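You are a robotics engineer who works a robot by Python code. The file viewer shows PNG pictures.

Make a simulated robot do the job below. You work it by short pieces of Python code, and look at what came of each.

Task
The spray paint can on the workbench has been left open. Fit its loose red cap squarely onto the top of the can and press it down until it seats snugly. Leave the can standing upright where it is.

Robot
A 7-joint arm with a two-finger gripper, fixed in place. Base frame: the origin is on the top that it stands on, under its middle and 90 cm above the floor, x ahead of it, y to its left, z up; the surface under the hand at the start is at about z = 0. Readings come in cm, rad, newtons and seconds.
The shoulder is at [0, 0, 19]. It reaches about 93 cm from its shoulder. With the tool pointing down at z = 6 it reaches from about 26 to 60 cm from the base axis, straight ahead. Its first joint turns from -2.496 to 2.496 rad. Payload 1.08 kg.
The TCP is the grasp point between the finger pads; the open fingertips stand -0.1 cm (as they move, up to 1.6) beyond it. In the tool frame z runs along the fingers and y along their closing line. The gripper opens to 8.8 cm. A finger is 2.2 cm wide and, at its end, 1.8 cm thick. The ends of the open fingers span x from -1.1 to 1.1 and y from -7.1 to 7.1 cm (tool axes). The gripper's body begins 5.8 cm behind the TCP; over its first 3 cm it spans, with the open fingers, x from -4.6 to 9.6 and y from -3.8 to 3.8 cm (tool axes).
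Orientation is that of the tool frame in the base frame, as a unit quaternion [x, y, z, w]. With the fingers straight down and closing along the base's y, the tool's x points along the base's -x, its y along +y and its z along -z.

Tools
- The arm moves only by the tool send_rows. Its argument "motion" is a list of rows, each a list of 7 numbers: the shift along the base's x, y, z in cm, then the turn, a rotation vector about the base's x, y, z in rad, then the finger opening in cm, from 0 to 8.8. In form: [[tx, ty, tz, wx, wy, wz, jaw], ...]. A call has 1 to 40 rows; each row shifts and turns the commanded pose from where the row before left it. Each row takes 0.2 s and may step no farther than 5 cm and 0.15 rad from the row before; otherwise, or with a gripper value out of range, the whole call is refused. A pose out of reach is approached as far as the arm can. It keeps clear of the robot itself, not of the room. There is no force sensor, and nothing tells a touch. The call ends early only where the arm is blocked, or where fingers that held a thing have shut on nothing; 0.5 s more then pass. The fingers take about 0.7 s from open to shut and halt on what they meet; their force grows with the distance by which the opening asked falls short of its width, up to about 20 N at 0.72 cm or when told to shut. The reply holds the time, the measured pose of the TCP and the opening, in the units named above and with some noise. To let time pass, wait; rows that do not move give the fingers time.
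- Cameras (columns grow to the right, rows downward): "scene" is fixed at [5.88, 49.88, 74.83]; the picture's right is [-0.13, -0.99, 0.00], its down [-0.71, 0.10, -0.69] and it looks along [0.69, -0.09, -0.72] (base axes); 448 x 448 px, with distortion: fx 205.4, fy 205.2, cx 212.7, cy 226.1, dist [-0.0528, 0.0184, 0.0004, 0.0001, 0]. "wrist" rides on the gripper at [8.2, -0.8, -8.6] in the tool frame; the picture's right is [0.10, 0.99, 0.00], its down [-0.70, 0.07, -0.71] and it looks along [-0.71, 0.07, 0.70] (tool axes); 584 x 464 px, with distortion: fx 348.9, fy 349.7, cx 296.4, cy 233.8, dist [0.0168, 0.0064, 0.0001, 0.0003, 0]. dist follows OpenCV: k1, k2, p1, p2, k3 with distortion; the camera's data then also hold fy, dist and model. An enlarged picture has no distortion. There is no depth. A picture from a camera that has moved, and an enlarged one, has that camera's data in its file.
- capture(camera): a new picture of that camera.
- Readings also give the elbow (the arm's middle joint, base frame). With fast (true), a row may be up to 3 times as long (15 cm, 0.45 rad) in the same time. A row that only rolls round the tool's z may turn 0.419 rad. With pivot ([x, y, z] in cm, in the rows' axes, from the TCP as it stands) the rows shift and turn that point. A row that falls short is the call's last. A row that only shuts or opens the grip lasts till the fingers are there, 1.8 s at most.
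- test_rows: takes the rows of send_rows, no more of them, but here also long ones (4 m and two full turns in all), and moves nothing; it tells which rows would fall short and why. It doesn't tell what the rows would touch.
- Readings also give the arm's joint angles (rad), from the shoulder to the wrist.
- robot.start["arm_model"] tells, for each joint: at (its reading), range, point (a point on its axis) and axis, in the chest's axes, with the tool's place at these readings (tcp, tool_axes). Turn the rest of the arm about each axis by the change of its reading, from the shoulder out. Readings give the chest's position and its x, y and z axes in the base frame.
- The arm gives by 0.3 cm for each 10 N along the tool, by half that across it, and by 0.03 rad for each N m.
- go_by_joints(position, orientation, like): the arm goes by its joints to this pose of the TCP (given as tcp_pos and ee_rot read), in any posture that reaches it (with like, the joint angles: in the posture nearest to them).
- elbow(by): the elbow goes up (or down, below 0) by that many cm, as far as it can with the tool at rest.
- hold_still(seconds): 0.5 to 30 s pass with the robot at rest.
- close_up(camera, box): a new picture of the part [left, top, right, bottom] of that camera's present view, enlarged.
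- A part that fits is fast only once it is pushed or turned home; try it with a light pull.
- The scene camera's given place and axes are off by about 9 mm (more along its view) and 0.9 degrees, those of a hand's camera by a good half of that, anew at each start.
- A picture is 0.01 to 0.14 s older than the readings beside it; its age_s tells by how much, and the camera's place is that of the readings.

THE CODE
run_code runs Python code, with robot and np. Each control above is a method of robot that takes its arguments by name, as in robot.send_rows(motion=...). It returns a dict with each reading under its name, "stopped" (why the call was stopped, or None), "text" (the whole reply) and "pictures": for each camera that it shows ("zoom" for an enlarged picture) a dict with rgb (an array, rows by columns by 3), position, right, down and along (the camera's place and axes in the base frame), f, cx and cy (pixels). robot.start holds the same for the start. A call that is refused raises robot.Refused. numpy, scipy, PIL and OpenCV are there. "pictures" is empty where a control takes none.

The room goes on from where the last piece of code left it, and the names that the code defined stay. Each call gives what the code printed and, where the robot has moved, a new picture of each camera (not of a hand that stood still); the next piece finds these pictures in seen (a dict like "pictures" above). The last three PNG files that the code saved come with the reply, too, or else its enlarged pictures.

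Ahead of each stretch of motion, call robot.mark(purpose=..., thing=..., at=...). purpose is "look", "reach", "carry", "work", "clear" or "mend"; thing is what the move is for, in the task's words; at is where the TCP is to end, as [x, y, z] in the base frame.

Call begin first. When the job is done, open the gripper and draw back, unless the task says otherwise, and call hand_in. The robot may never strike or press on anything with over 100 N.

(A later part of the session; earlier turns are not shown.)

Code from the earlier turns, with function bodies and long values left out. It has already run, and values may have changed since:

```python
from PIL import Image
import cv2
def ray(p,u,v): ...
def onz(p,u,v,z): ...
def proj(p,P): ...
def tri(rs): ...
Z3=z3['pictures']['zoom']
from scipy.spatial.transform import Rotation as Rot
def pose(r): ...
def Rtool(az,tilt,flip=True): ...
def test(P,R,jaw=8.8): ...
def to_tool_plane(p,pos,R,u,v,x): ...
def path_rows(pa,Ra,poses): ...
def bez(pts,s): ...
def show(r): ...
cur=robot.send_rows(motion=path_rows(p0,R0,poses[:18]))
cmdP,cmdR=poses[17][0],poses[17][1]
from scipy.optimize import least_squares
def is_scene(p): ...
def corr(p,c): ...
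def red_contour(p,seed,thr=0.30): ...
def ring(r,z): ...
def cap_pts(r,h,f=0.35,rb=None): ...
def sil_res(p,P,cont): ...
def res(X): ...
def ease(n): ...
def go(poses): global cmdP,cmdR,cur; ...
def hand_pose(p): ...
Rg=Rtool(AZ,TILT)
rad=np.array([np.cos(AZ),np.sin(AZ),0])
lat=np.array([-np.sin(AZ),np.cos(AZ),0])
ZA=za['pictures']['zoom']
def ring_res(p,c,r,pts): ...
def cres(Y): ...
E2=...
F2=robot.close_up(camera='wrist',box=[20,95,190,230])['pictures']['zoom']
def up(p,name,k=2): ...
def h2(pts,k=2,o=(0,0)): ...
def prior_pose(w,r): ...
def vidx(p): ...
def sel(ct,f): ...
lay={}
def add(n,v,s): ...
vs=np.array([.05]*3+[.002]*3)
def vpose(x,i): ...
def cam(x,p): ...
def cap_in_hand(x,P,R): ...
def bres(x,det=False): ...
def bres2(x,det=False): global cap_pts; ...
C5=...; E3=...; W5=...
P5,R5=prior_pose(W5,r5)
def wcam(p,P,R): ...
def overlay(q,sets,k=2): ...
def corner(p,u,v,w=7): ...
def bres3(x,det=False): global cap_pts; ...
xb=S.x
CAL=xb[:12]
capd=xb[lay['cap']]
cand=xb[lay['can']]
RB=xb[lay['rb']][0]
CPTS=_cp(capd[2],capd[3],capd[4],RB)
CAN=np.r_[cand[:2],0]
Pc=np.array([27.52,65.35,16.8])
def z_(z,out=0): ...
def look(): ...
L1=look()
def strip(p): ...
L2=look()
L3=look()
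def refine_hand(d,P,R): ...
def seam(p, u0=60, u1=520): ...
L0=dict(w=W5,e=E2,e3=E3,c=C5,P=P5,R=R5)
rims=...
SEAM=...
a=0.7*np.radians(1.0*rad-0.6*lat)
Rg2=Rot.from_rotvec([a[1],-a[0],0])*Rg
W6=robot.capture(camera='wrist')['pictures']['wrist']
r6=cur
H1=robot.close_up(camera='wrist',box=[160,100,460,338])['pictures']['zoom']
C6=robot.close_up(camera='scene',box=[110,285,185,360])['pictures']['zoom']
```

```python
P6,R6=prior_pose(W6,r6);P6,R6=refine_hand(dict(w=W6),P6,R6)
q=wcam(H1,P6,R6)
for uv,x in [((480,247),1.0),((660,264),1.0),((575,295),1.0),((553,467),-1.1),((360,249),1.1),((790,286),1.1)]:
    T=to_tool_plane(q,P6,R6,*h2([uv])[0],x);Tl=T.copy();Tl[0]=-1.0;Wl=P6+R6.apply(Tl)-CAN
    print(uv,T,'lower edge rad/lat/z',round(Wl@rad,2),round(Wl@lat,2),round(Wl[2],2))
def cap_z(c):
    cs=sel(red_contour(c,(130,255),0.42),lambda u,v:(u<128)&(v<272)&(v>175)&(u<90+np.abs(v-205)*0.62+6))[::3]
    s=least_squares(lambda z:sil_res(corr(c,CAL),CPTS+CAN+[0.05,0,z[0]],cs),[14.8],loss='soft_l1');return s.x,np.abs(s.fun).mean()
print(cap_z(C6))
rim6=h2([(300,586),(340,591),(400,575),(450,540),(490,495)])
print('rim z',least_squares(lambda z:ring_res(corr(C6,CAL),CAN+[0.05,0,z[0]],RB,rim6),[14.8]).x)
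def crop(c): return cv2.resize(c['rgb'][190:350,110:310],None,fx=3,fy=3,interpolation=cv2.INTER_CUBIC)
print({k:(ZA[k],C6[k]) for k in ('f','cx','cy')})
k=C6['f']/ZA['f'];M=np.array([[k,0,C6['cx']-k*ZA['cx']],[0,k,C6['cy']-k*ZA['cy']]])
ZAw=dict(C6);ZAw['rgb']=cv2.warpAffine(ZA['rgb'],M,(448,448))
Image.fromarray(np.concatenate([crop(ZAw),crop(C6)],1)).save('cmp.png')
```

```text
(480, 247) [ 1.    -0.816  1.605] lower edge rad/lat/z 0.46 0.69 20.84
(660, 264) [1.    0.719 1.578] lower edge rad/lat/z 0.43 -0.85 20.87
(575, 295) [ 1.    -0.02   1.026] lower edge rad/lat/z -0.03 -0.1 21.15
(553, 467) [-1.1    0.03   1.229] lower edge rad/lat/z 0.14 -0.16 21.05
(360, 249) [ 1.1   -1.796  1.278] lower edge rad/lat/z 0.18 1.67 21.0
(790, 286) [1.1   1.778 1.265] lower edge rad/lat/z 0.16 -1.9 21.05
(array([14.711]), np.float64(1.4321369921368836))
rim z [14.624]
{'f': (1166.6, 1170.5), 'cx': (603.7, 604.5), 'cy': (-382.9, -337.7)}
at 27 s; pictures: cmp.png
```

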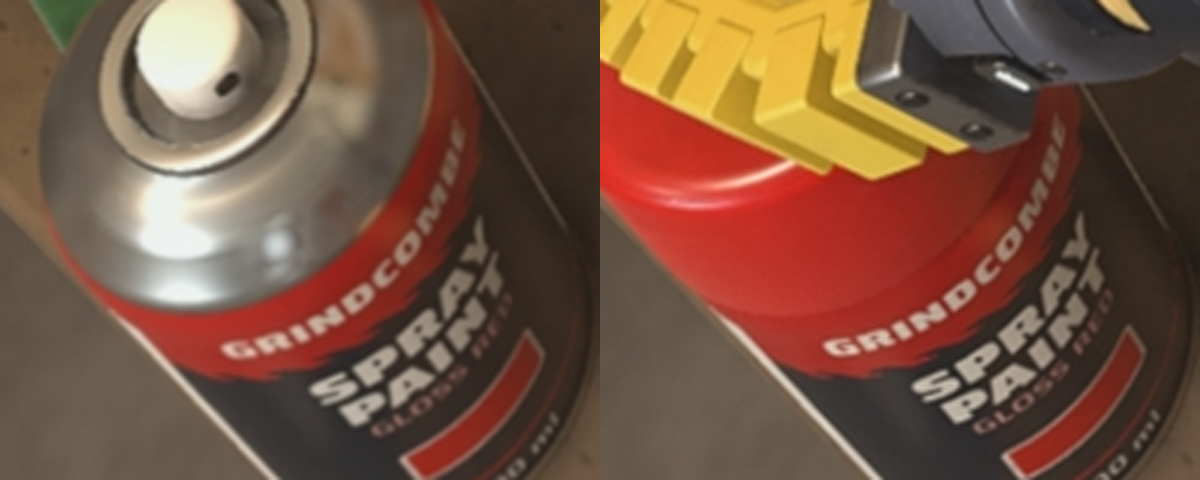

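```python
robot.mark(purpose='work',thing='red cap',at=[float(v) for v in z_(20.5,0.2)])
go([(z_(z,o),Rg2,0.0) for z,o in ((22.1,0.3),(21.7,0.2),(21.35,0.2),(21.05,0.2),(20.8,0.2),(20.6,0.2))])
def look2():
    d={}
    d['w']=robot.capture(camera='wrist')['pictures']['wrist']
    d['h']=robot.close_up(camera='wrist',box=[160,100,460,338])['pictures']['zoom']
    d['c']=robot.close_up(camera='scene',box=[110,285,185,360])['pictures']['zoom']
    P,R=prior_pose(d['w'],cur);d['P'],d['R']=P,R
    print('tcp avg',P,'minus cmd',P-cmdP,'cap z',cap_z(d['c']))
    a=cv2.cvtColor(C5['rgb'],cv2.COLOR_RGB2GRAY)[318:365,240:300];g=cv2.cvtColor(d['c']['rgb'],cv2.COLOR_RGB2GRAY)
    k=4;m=cv2.matchTemplate(cv2.resize(g[288:395,210:330],None,fx=k,fy=k,interpolation=cv2.INTER_CUBIC),cv2.resize(a,None,fx=k,fy=k,interpolation=cv2.INTER_CUBIC),cv2.TM_CCOEFF_NORMED)
    _,mx,_,loc=cv2.minMaxLoc(m);print('can label shift px',np.array(loc)/k-30,mx)
    up(d['c'],'c.png');up(d['h'],'h.png',1)
    Image.fromarray(np.concatenate([crop(C6),crop(d['c'])],1)).save('cmp.png')
    return d
M1=look2()
```

```text
{'stopped': None, 't': 28.7, 'tcp_pos': [27.63, 65.48, 21.26], 'ee_rot': [0.696, 0.526, 0.393, -0.29], 'gripper_width': 0.0, 'joint angles': [-0.89, 0.384, -0.19, 0.237, 1.684, 0.038, 1.555]}
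cmd [27.545 65.542 20.6  ] err [ 0.085 -0.062  0.66 ] [ 0.012 -0.006 -0.003]
tcp avg [27.626 65.446 21.282] minus cmd [ 0.081 -0.096  0.682] cap z (array([14.756]), np.float64(0.411541031895805))
can label shift px [ 0.25 -1.25] 0.9910157322883606
at 29 s; pictures: scene, wrist, c.png, h.png, cmp.png
```

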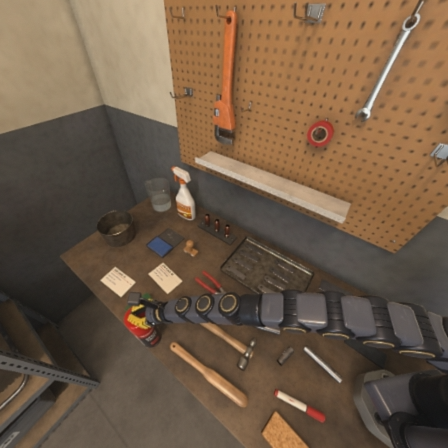

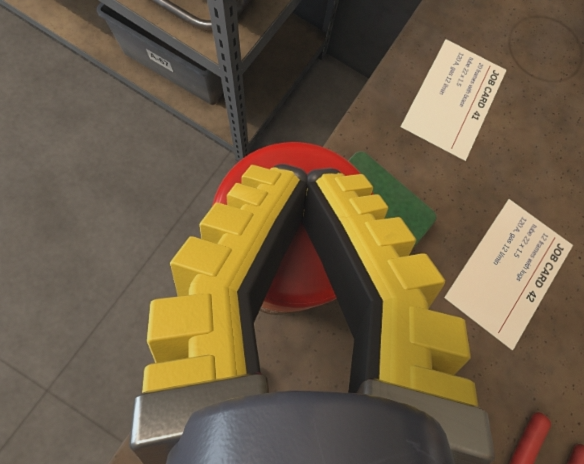

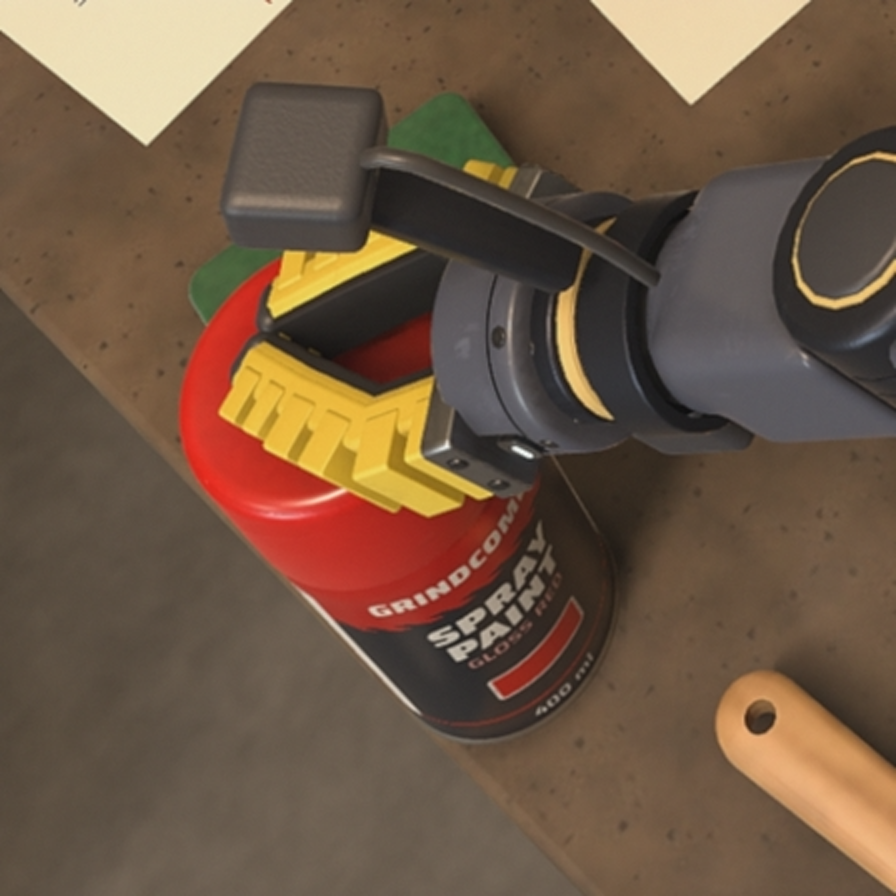

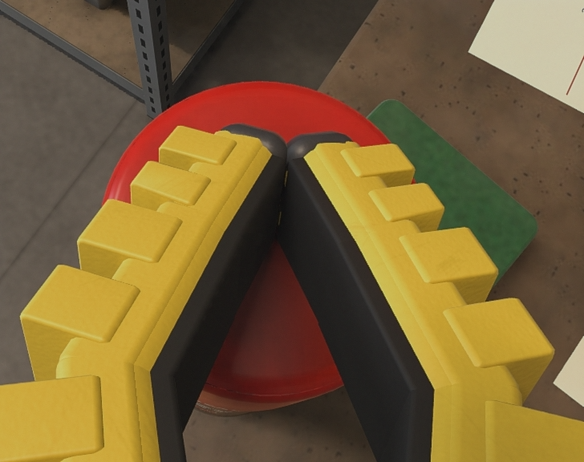

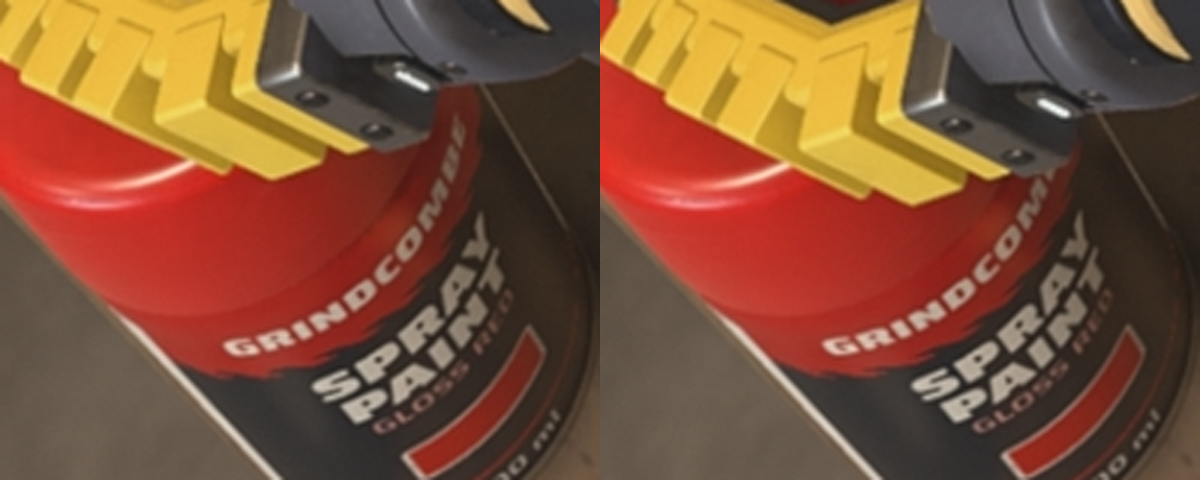

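```python
robot.mark(purpose='work',thing='red cap',at=[float(v) for v in z_(20.2,0.25)])
go([(z_(z,o),Rg2,0.0) for z,o in ((20.4,0.23),(20.2,0.26))])
M2=look2()
```

```text
{'stopped': None, 't': 29.3, 'tcp_pos': [27.63, 65.52, 21.24], 'ee_rot': [0.696, 0.525, 0.395, -0.289], 'gripper_width': 0.0, 'joint angles': [-0.864, 0.386, -0.211, 0.234, 1.703, 0.037, 1.553]}
cmd [27.562 65.6   20.2  ] err [ 0.068 -0.08   1.04 ] [ 0.014 -0.009 -0.006]
tcp avg [27.597 65.5   21.276] minus cmd [ 0.035 -0.1    1.076] cap z (array([14.891]), np.float64(0.359698294345031))
can label shift px [ 0.25 -1.75] 0.9831935167312622
at 29 s; pictures: scene, wrist, c.png, h.png, cmp.png
```

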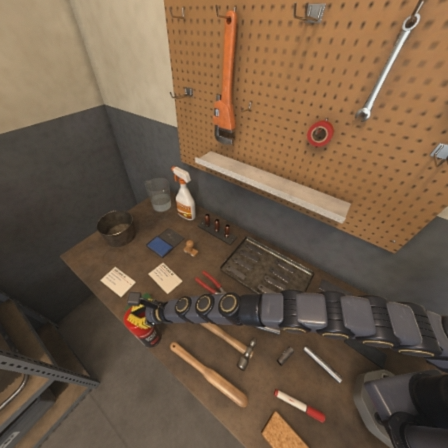

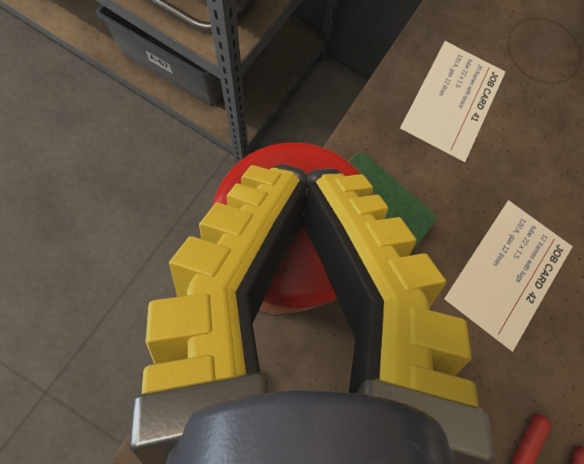

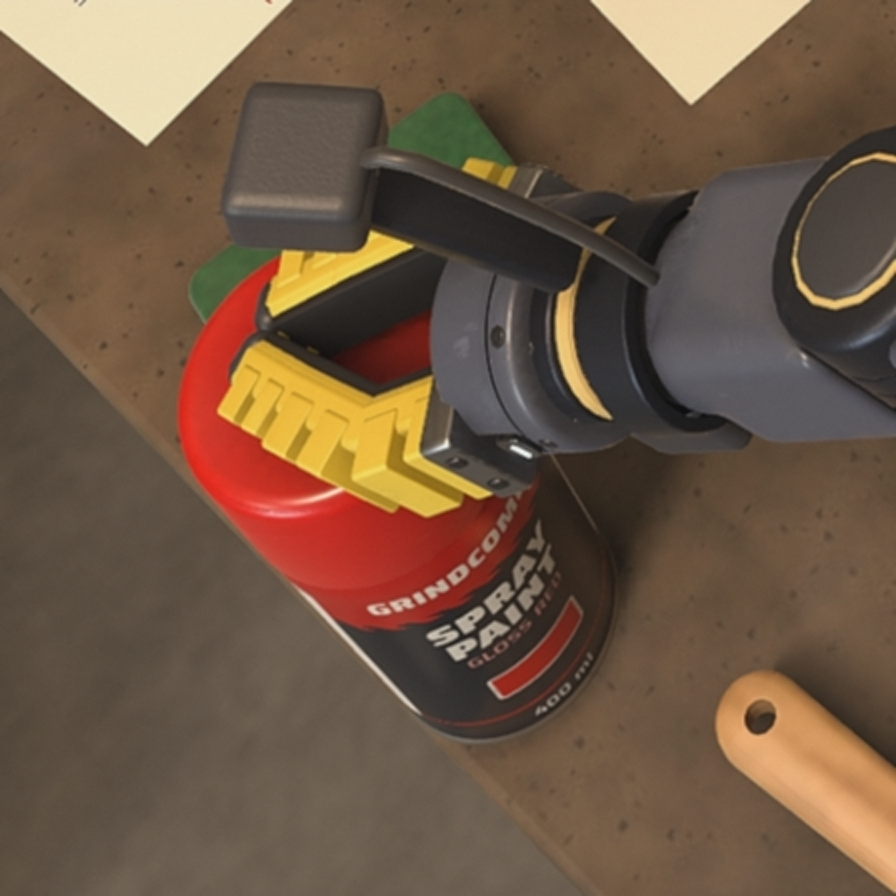

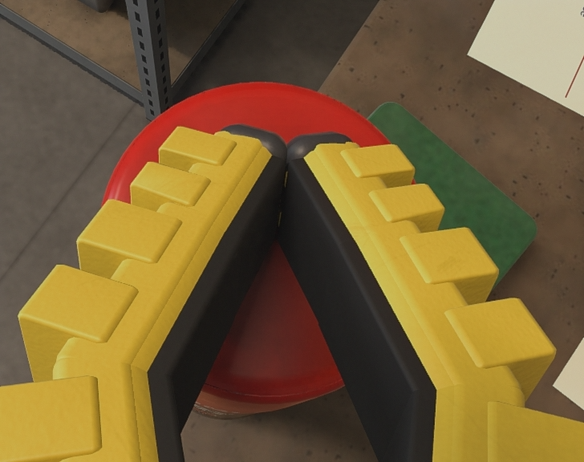

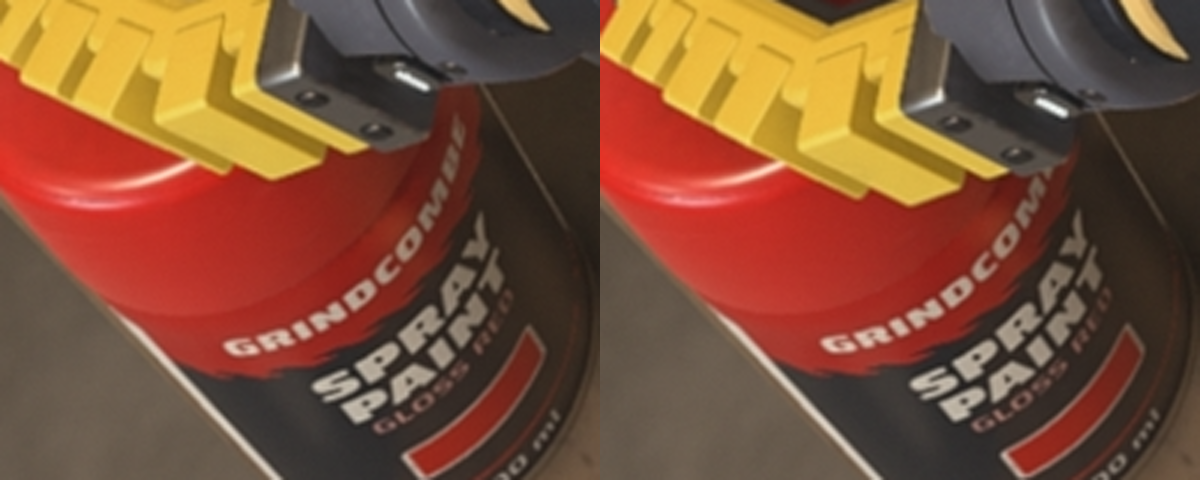

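```python
go([(z_(z,o),Rg2,0.0) for z,o in ((20.5,0.18),(20.9,0.16),(21.4,0.16),(21.9,0.16))])
M3=look2()
silF=np.array(h2([(218,690),(165,610),(130,530),(115,420),(125,320),(160,225),(230,145),(310,92),(400,58),(500,47),(600,55),(700,80),(780,115),(850,158)]))
q=cam(xb,F2)
for z in np.arange(14.0,16.3,0.15):
    print(round(z,2),np.array([np.linalg.norm(onz(q,u,v,z)[:2]-CAN[:2]) for u,v in silF]).round(2))
im=overlay(q,[(ring(cand[3],cand[4])+CAN,(0,255,0)),(ring(3.05,14.75)+CAN,(0,255,255))])
Image.fromarray((255*(im/255.)**0.7).astype(np.uint8)).save('f2o.png')
```

```text
{'stopped': None, 't': 30.6, 'tcp_pos': [27.48, 65.45, 21.83], 'ee_rot': [0.698, 0.528, 0.389, -0.287], 'gripper_width': 0.0, 'joint angles': [-0.998, 0.377, -0.106, 0.246, 1.566, 0.042, 1.593]}
cmd [27.534 65.504 21.9  ] err [-0.054 -0.054 -0.07 ] [ 0.001 -0.003 -0.002]
tcp avg [27.505 65.46  21.892] minus cmd [-0.029 -0.044 -0.008] cap z (array([14.689]), np.float64(0.37425209154905137))
can label shift px [ 0.5  -1.25] 0.9935168623924255
14.0 [3.24 3.3  3.42 3.58 3.76 3.93 3.98 3.95 3.87 3.71 3.53 3.38 3.29 3.25]
14.15 [3.2  3.24 3.34 3.48 3.65 3.81 3.85 3.83 3.75 3.6  3.44 3.31 3.23 3.21]
14.3 [3.16 3.18 3.26 3.38 3.53 3.69 3.73 3.7  3.63 3.49 3.34 3.23 3.18 3.18]
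14.45 [3.13 3.12 3.18 3.28 3.42 3.56 3.6  3.58 3.51 3.38 3.25 3.16 3.12 3.15]
14.6 [3.1  3.07 3.11 3.18 3.3  3.44 3.47 3.45 3.39 3.27 3.16 3.09 3.08 3.12]
14.75 [3.07 3.02 3.03 3.08 3.19 3.32 3.35 3.33 3.28 3.17 3.07 3.02 3.03 3.09]
14.9 [3.05 2.97 2.96 2.99 3.08 3.19 3.22 3.2  3.16 3.06 2.98 2.96 2.99 3.07]
15.05 [3.02 2.92 2.89 2.89 2.97 3.07 3.09 3.08 3.04 2.96 2.9  2.9  2.95 3.05]
15.2 [3.01 2.88 2.83 2.8  2.86 2.95 2.97 2.95 2.92 2.85 2.81 2.84 2.91 3.04]
15.35 [2.99 2.84 2.77 2.71 2.75 2.83 2.84 2.83 2.81 2.75 2.73 2.78 2.88 3.03]
15.5 [2.98 2.8  2.71 2.63 2.64 2.7  2.71 2.7  2.69 2.65 2.65 2.73 2.85 3.02]
15.65 [2.97 2.77 2.65 2.54 2.53 2.58 2.58 2.58 2.58 2.55 2.58 2.68 2.83 3.02]
15.8 [2.97 2.75 2.6  2.46 2.43 2.46 2.46 2.45 2.46 2.46 2.51 2.64 2.81 3.01]
15.95 [2.97 2.72 2.55 2.38 2.32 2.34 2.33 2.33 2.35 2.37 2.44 2.6  2.79 3.02]
16.1 [2.97 2.7  2.51 2.31 2.22 2.22 2.2  2.21 2.24 2.27 2.37 2.56 2.78 3.02]
16.25 [2.98 2.69 2.47 2.23 2.12 2.1  2.08 2.08 2.13 2.19 2.31 2.53 2.77 3.03]
at 31 s; pictures: scene, wrist, h.png, cmp.png, f2o.png
```

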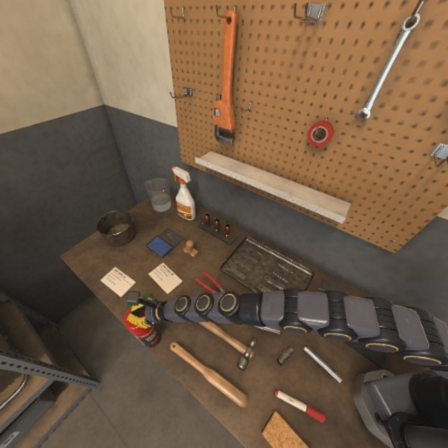

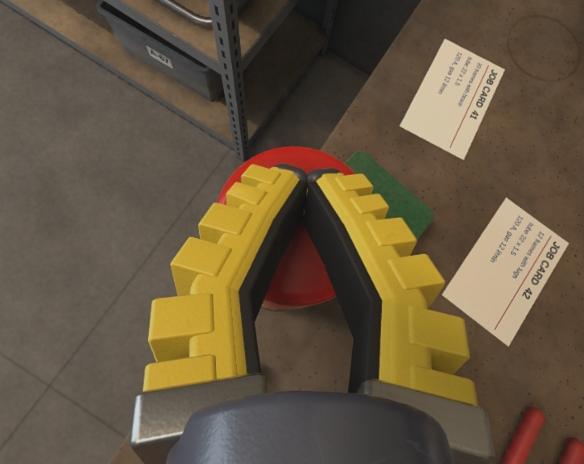

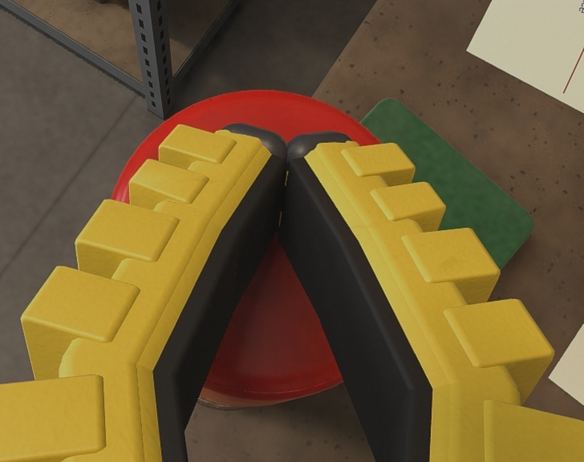

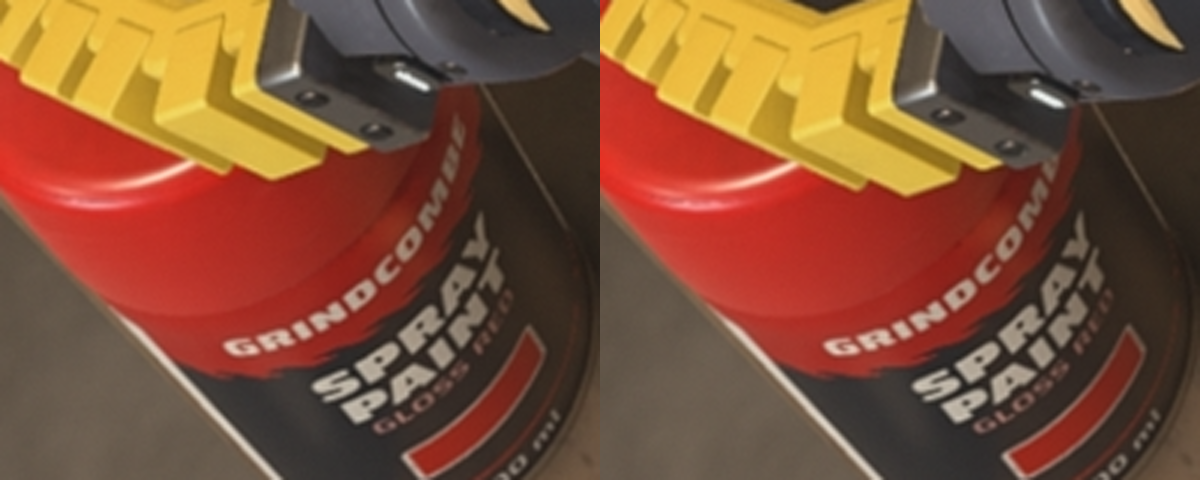

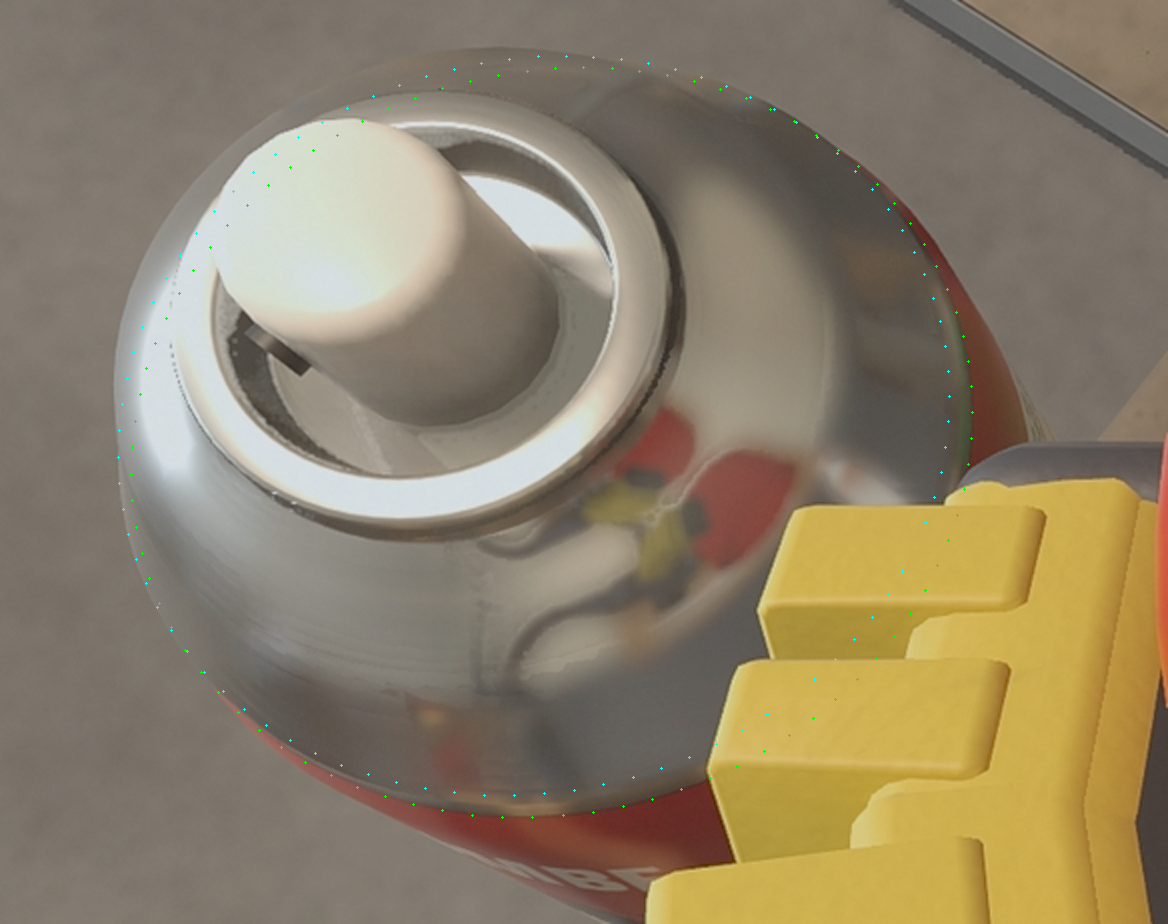

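```python
Pc[0]=27.52
robot.mark(purpose='reach',thing='red cap',at=[27.52,65.35,17.3])
go([(z_(22.3,0.05),Rg2,7.6),(z_(22.5,0.0),Rg2,7.6),(z_(22.4,0.0),Rg2,7.6),(z_(22.1),Rg2,7.6)])
if cur['gripper_width']>7.2:
    go([(z_(21.0),Rg2,7.6),(z_(19.4),Rg2,7.6),(z_(18.0),Rg2,7.6),(z_(17.3),Rg2,7.0),(z_(17.3),Rg2,6.4),(z_(17.3),Rg2,5.0)])
    L5=look()
    robot.mark(purpose='work',thing='red cap',at=[27.52,65.35,17.7])
    go([(z_(z),Rg2,5.0) for z in (17.4,17.5,17.6,17.7)])
    L6=look()
    Image.fromarray(np.concatenate([strip(L5['e3']),strip(L6['e3'])],0)).save('cmp.png')
    Image.fromarray(np.concatenate([cv2.resize(d['c']['rgb'][270:390,190:330],None,fx=3,fy=3,interpolation=cv2.INTER_CUBIC) for d in (M3,L5,L6)],1)).save('base.png')
```

```text
{'stopped': None, 't': 31.9, 'tcp_pos': [27.64, 65.26, 21.99], 'ee_rot': [0.699, 0.527, 0.389, -0.287], 'gripper_width': 7.64, 'joint angles': [-0.984, 0.375, -0.117, 0.248, 1.59, 0.042, 1.58]}
cmd [27.52 65.35 22.1 ] err [ 0.12 -0.09 -0.11] [ 0.002 -0.002 -0.004]
{'stopped': None, 't': 33.7, 'tcp_pos': [27.4, 65.13, 17.32], 'ee_rot': [0.697, 0.529, 0.389, -0.289], 'gripper_width': 6.0, 'joint angles': [-0.684, 0.419, -0.339, 0.204, 1.805, 0.019, 1.518]}
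cmd [27.52 65.35 17.3 ] err [-0.12 -0.22  0.02] [ 0.004 -0.003  0.002]
tcp avg [27.421 65.122 17.362] minus cmd [-0.099 -0.228  0.062]
slip rad,lat,z [ 0.179 -0.028 -0.068] cap bottom [27.661 66.017 14.696]
can label shift px [ 1.5  -2.25] 0.9777217507362366
{'stopped': None, 't': 35.0, 'tcp_pos': [27.54, 65.26, 17.39], 'ee_rot': [0.698, 0.528, 0.389, -0.289], 'gripper_width': 6.0, 'joint angles': [-0.719, 0.417, -0.314, 0.209, 1.792, 0.023, 1.515]}
cmd [27.52 65.35 17.7 ] err [ 0.02 -0.09 -0.31] [ 0.004 -0.001 -0.   ]
tcp avg [27.551 65.252 17.454] minus cmd [ 0.031 -0.098 -0.246]
slip rad,lat,z [ 0.181 -0.028 -0.072] cap bottom [27.787 66.147 14.783]
can label shift px [-1.  -4.5] 0.9446003437042236
at 35 s; pictures: scene, wrist, e.png, cmp.png, base.png
```

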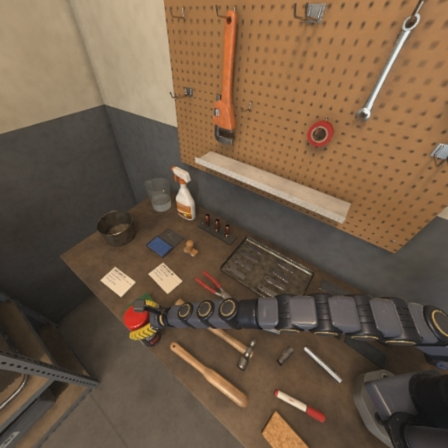

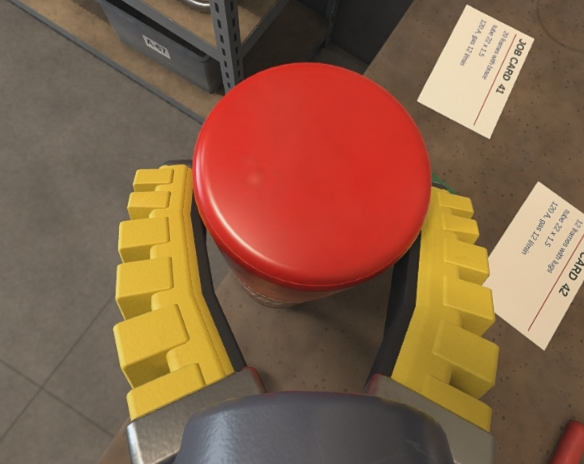

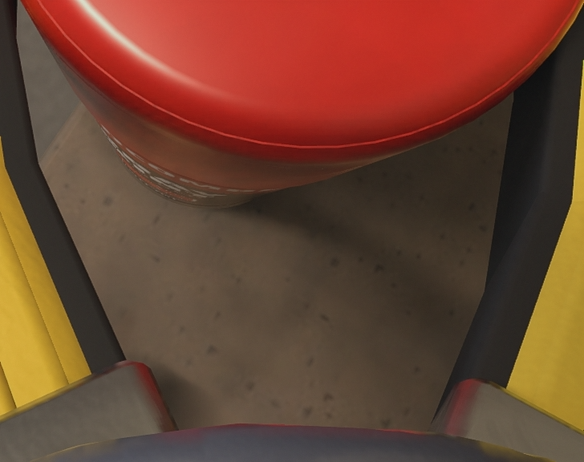

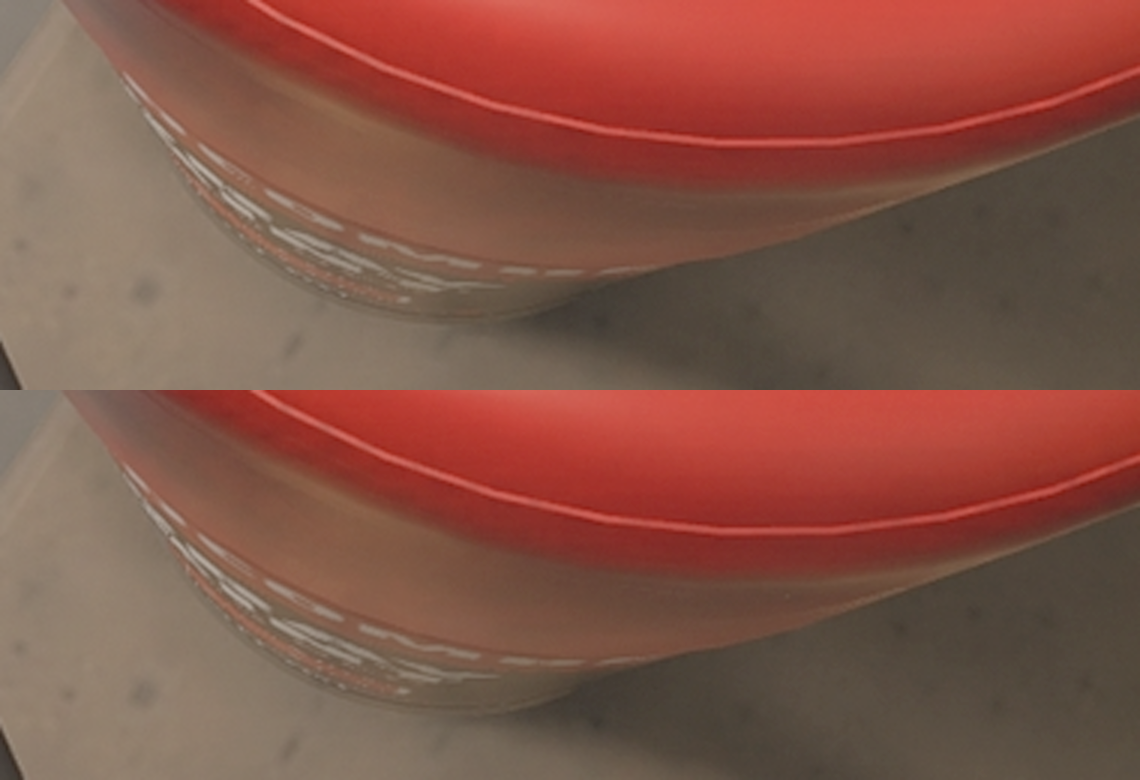

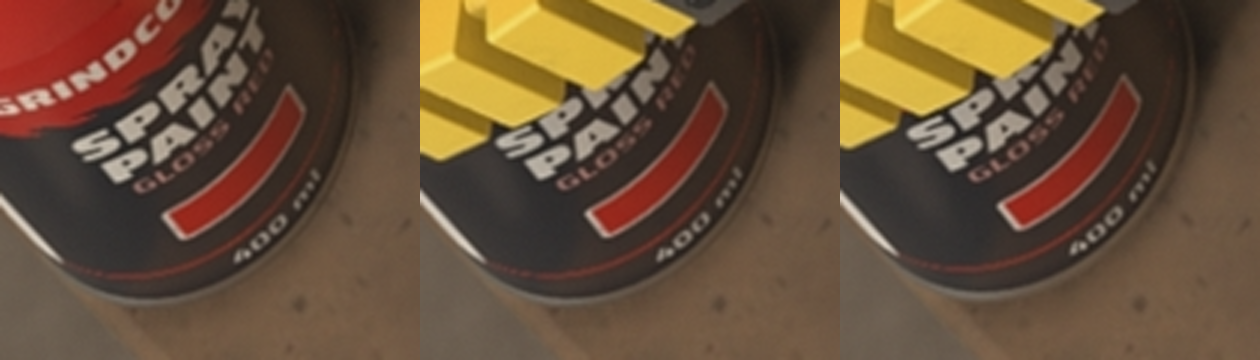

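```python
def shift(a,b,box):
    l,t,r,bt=box;A=cv2.cvtColor(a['rgb'],cv2.COLOR_RGB2GRAY);B=cv2.cvtColor(b['rgb'],cv2.COLOR_RGB2GRAY);k=8;m=8
    f=lambda im:cv2.resize(im.astype(np.float32),None,fx=k,fy=k,interpolation=cv2.INTER_CUBIC)
    r_=cv2.matchTemplate(f(B[t-m:bt+m,l-m:r+m]),f(A[t:bt,l:r]),cv2.TM_CCOEFF_NORMED);_,mx,_,loc=cv2.minMaxLoc(r_);return np.array(loc)/k-m,round(mx,3)
for nm,(a,b) in dict(now=(L5,L6),first_pull=(L2,L3)).items():
    print(nm)
    print(' scene cap',shift(a['c'],b['c'],(95,215,200,262)),'finger',shift(a['c'],b['c'],(130,280,220,320)),'label',shift(a['c'],b['c'],(215,312,292,352)),'400ml',shift(a['c'],b['c'],(262,330,300,362)))
    print(' wrist cap',shift(a['e3'],b['e3'],(130,60,420,150)),'can text',shift(a['e3'],b['e3'],(150,186,235,203)),'bench',shift(a['e3'],b['e3'],(180,260,450,400)))
q=corr(L6['c'],CAL)
for nm,P in (('cap',CAN+[-2,-2,19.7]),('label',CAN+[-2.5,-2,5]),('400',CAN+[-2.5,-2,1.2])):
    print(nm,[(proj(q,P+d)-proj(q,P))[0] for d in np.eye(3)*.1])
print([refine_hand(d,d['P'],d['R'])[0] for d in (L5,L6)])
```

```text
now
 scene cap (array([-3.5 , -4.25]), 0.996) finger (array([-3.75, -4.  ]), 0.986) label (array([-2.625, -2.75 ]), 0.971) 400ml (array([-2.25 , -2.125]), 0.977)
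 wrist cap (array([-0.125, -0.625]), 0.998) can text (array([-0.5 ,  0.25]), 0.958) bench (array([-1.625,  2.375]), 0.993)
first_pull
 scene cap (array([-3.375, -2.75 ]), 0.994) finger (array([-2.75 , -3.375]), 0.96) label (array([0.625, 0.375]), 0.927) 400ml (array([0.25 , 0.125]), 0.991)
 wrist cap (array([ 0.   , -0.375]), 0.998) can text (array([-2.25,  3.  ]), 0.692) bench (array([-0.125, -5.625]), 0.992)
cap [array([ 0.205, -2.315]), array([-2.27 ,  0.326]), array([-0.541, -0.745])]
label [array([ 0.101, -2.045]), array([-1.887,  0.289]), array([-0.377, -0.506])]
400 [array([ 0.083, -1.978]), array([-1.806,  0.279]), array([-0.346, -0.464])]
[array([27.493, 65.133, 17.378]), array([27.61 , 65.262, 17.508])]
at 35 s; pictures: none, as the robot has not moved
```

```python
robot.mark(purpose='work',thing='spray paint can',at=[27.52,65.35,17.25])
go([(z_(z),Rg2,5.0) for z in (17.5,17.35,17.25)])
Pe=z_(29.0,-10.0)
robot.mark(purpose='clear',thing='red cap',at=[float(v) for v in Pe])
ps=[(z_(17.25),Rg2,8.8)]+[(bez([z_(17.25),z_(21.5,-5.0),Pe],s),Rg2,8.8) for s in ease(8)]
t=robot.test_rows(motion=path_rows(cmdP,cmdR,ps));print(t['text'])
if 'every row is in reach' in t['text']:
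    go(ps)
    N1=robot.close_up(camera='scene',box=[110,285,185,360])['pictures']['zoom']
    N2=robot.close_up(camera='wrist',box=[170,0,450,260])['pictures']['zoom']
    N3=robot.close_up(camera='scene',box=[60,180,300,420])['pictures']['zoom']
    print(cap_z(N1),'cap',shift(M3['c'],N1,(95,222,150,275)),'top text',shift(M3['c'],N1,(182,275,240,312)),'label',shift(M3['c'],N1,(215,312,292,352)))
    up(N1,'n1.png');up(N2,'n2.png');Image.fromarray(np.concatenate([Z3['rgb'],N3['rgb']],1)).save('n3.png')
```

```text
{'stopped': None, 't': 36.3, 'tcp_pos': [27.61, 65.28, 17.3], 'ee_rot': [0.697, 0.528, 0.389, -0.29], 'gripper_width': 6.05, 'joint angles': [-0.693, 0.421, -0.332, 0.204, 1.801, 0.021, 1.517]}
cmd [27.52 65.35 17.25] err [ 0.09 -0.07  0.05] [ 0.006 -0.001  0.002]
every row is in reach
{'stopped': None, 't': 39.3, 'tcp_pos': [24.85, 55.9, 28.81], 'ee_rot': [0.698, 0.529, 0.388, -0.287], 'gripper_width': 8.82, 'joint angles': [-0.627, 0.185, -0.501, 0.372, 2.276, 0.166, 1.515]}
cmd [24.764 55.737 29.   ] err [ 0.086  0.163 -0.19 ] [-0.    -0.002  0.   ]
(array([14.752]), np.float64(0.7585282993011575)) cap (array([-0.125,  0.875]), 0.615) top text (array([-0.125,  0.625]), 0.994) label (array([-0.125,  0.5  ]), 0.99)
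at 39 s; pictures: scene, wrist, n1.png, n2.png, n3.png
```

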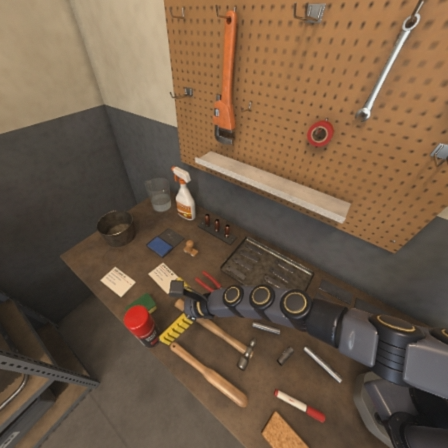

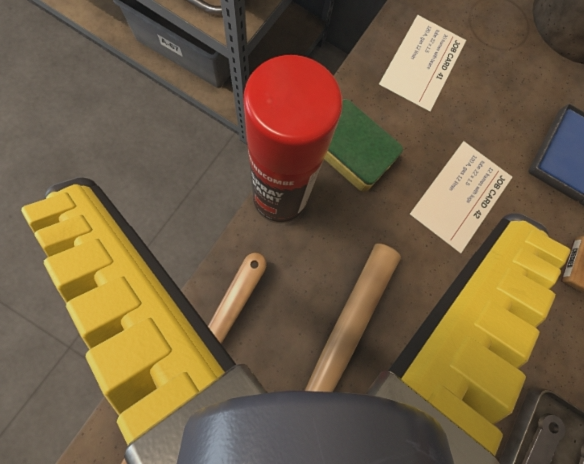

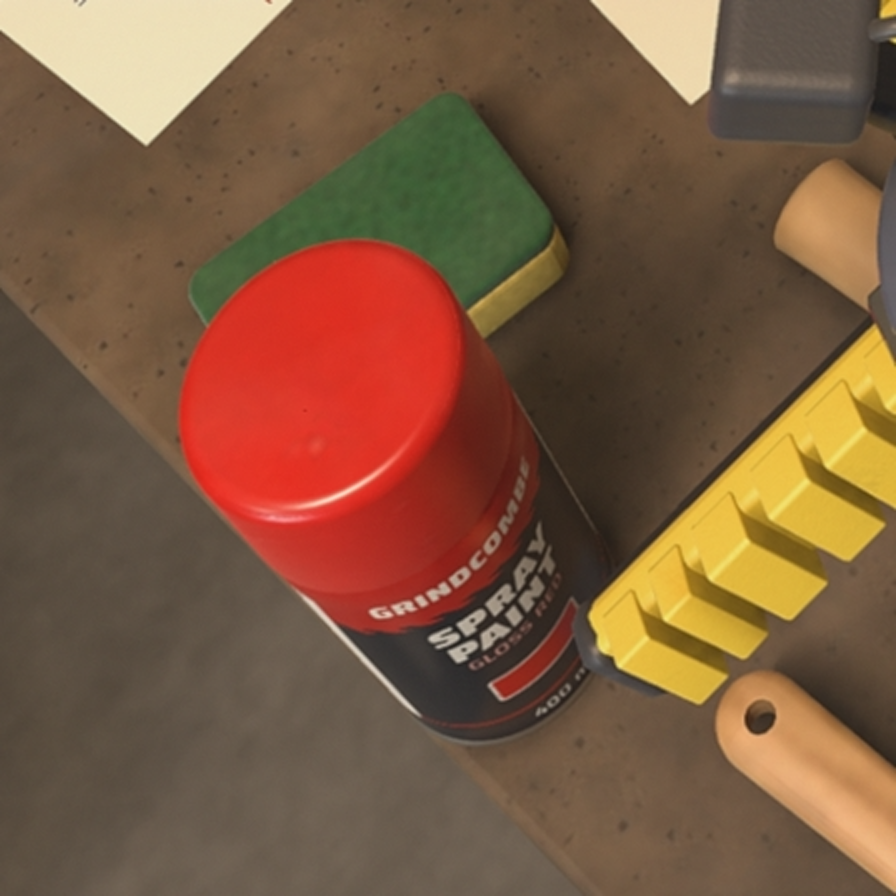

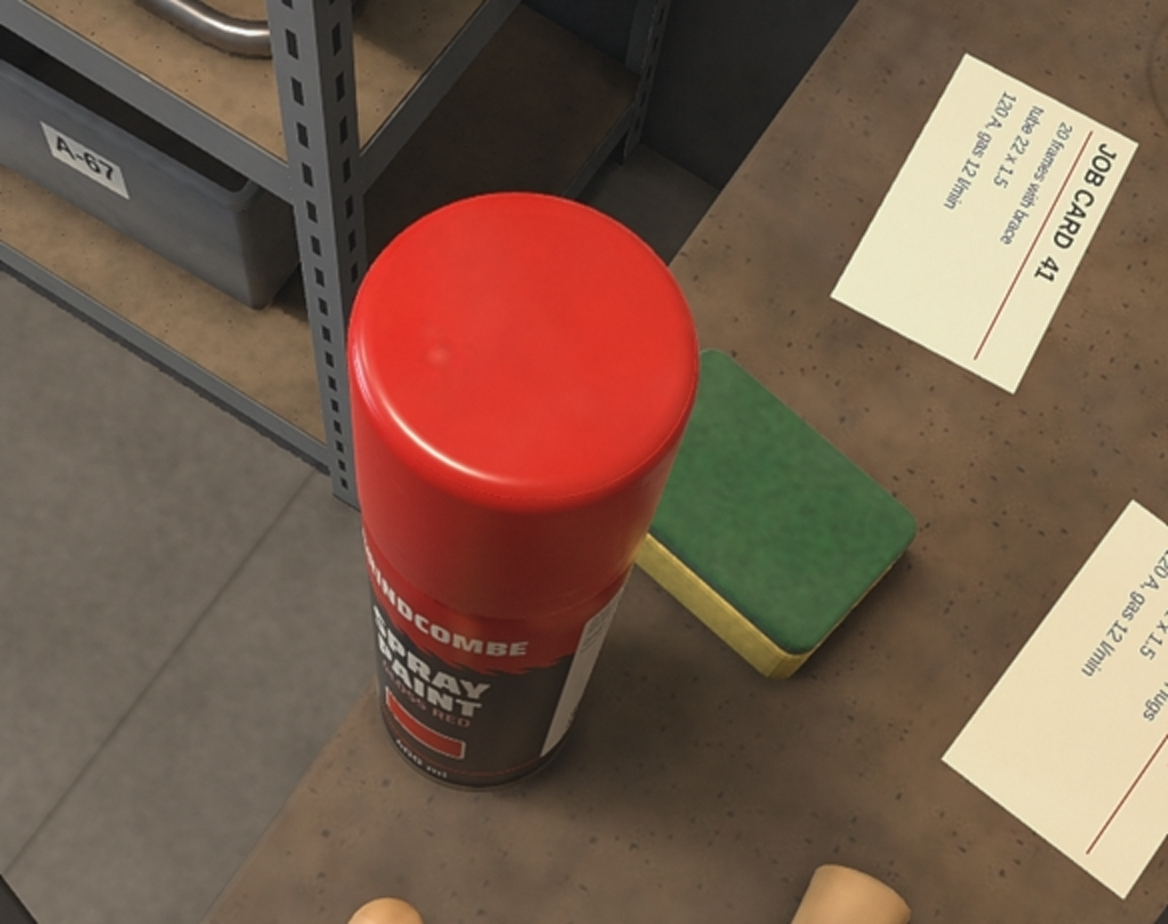

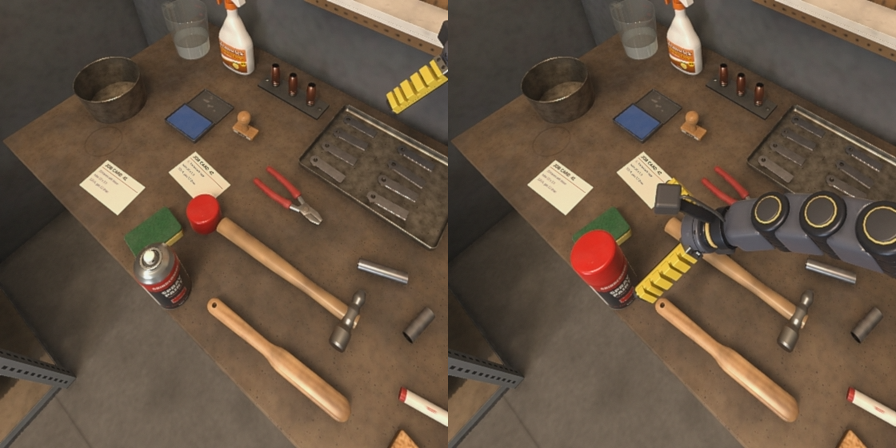

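Request:
hand_in()

```text
Handed in.
```

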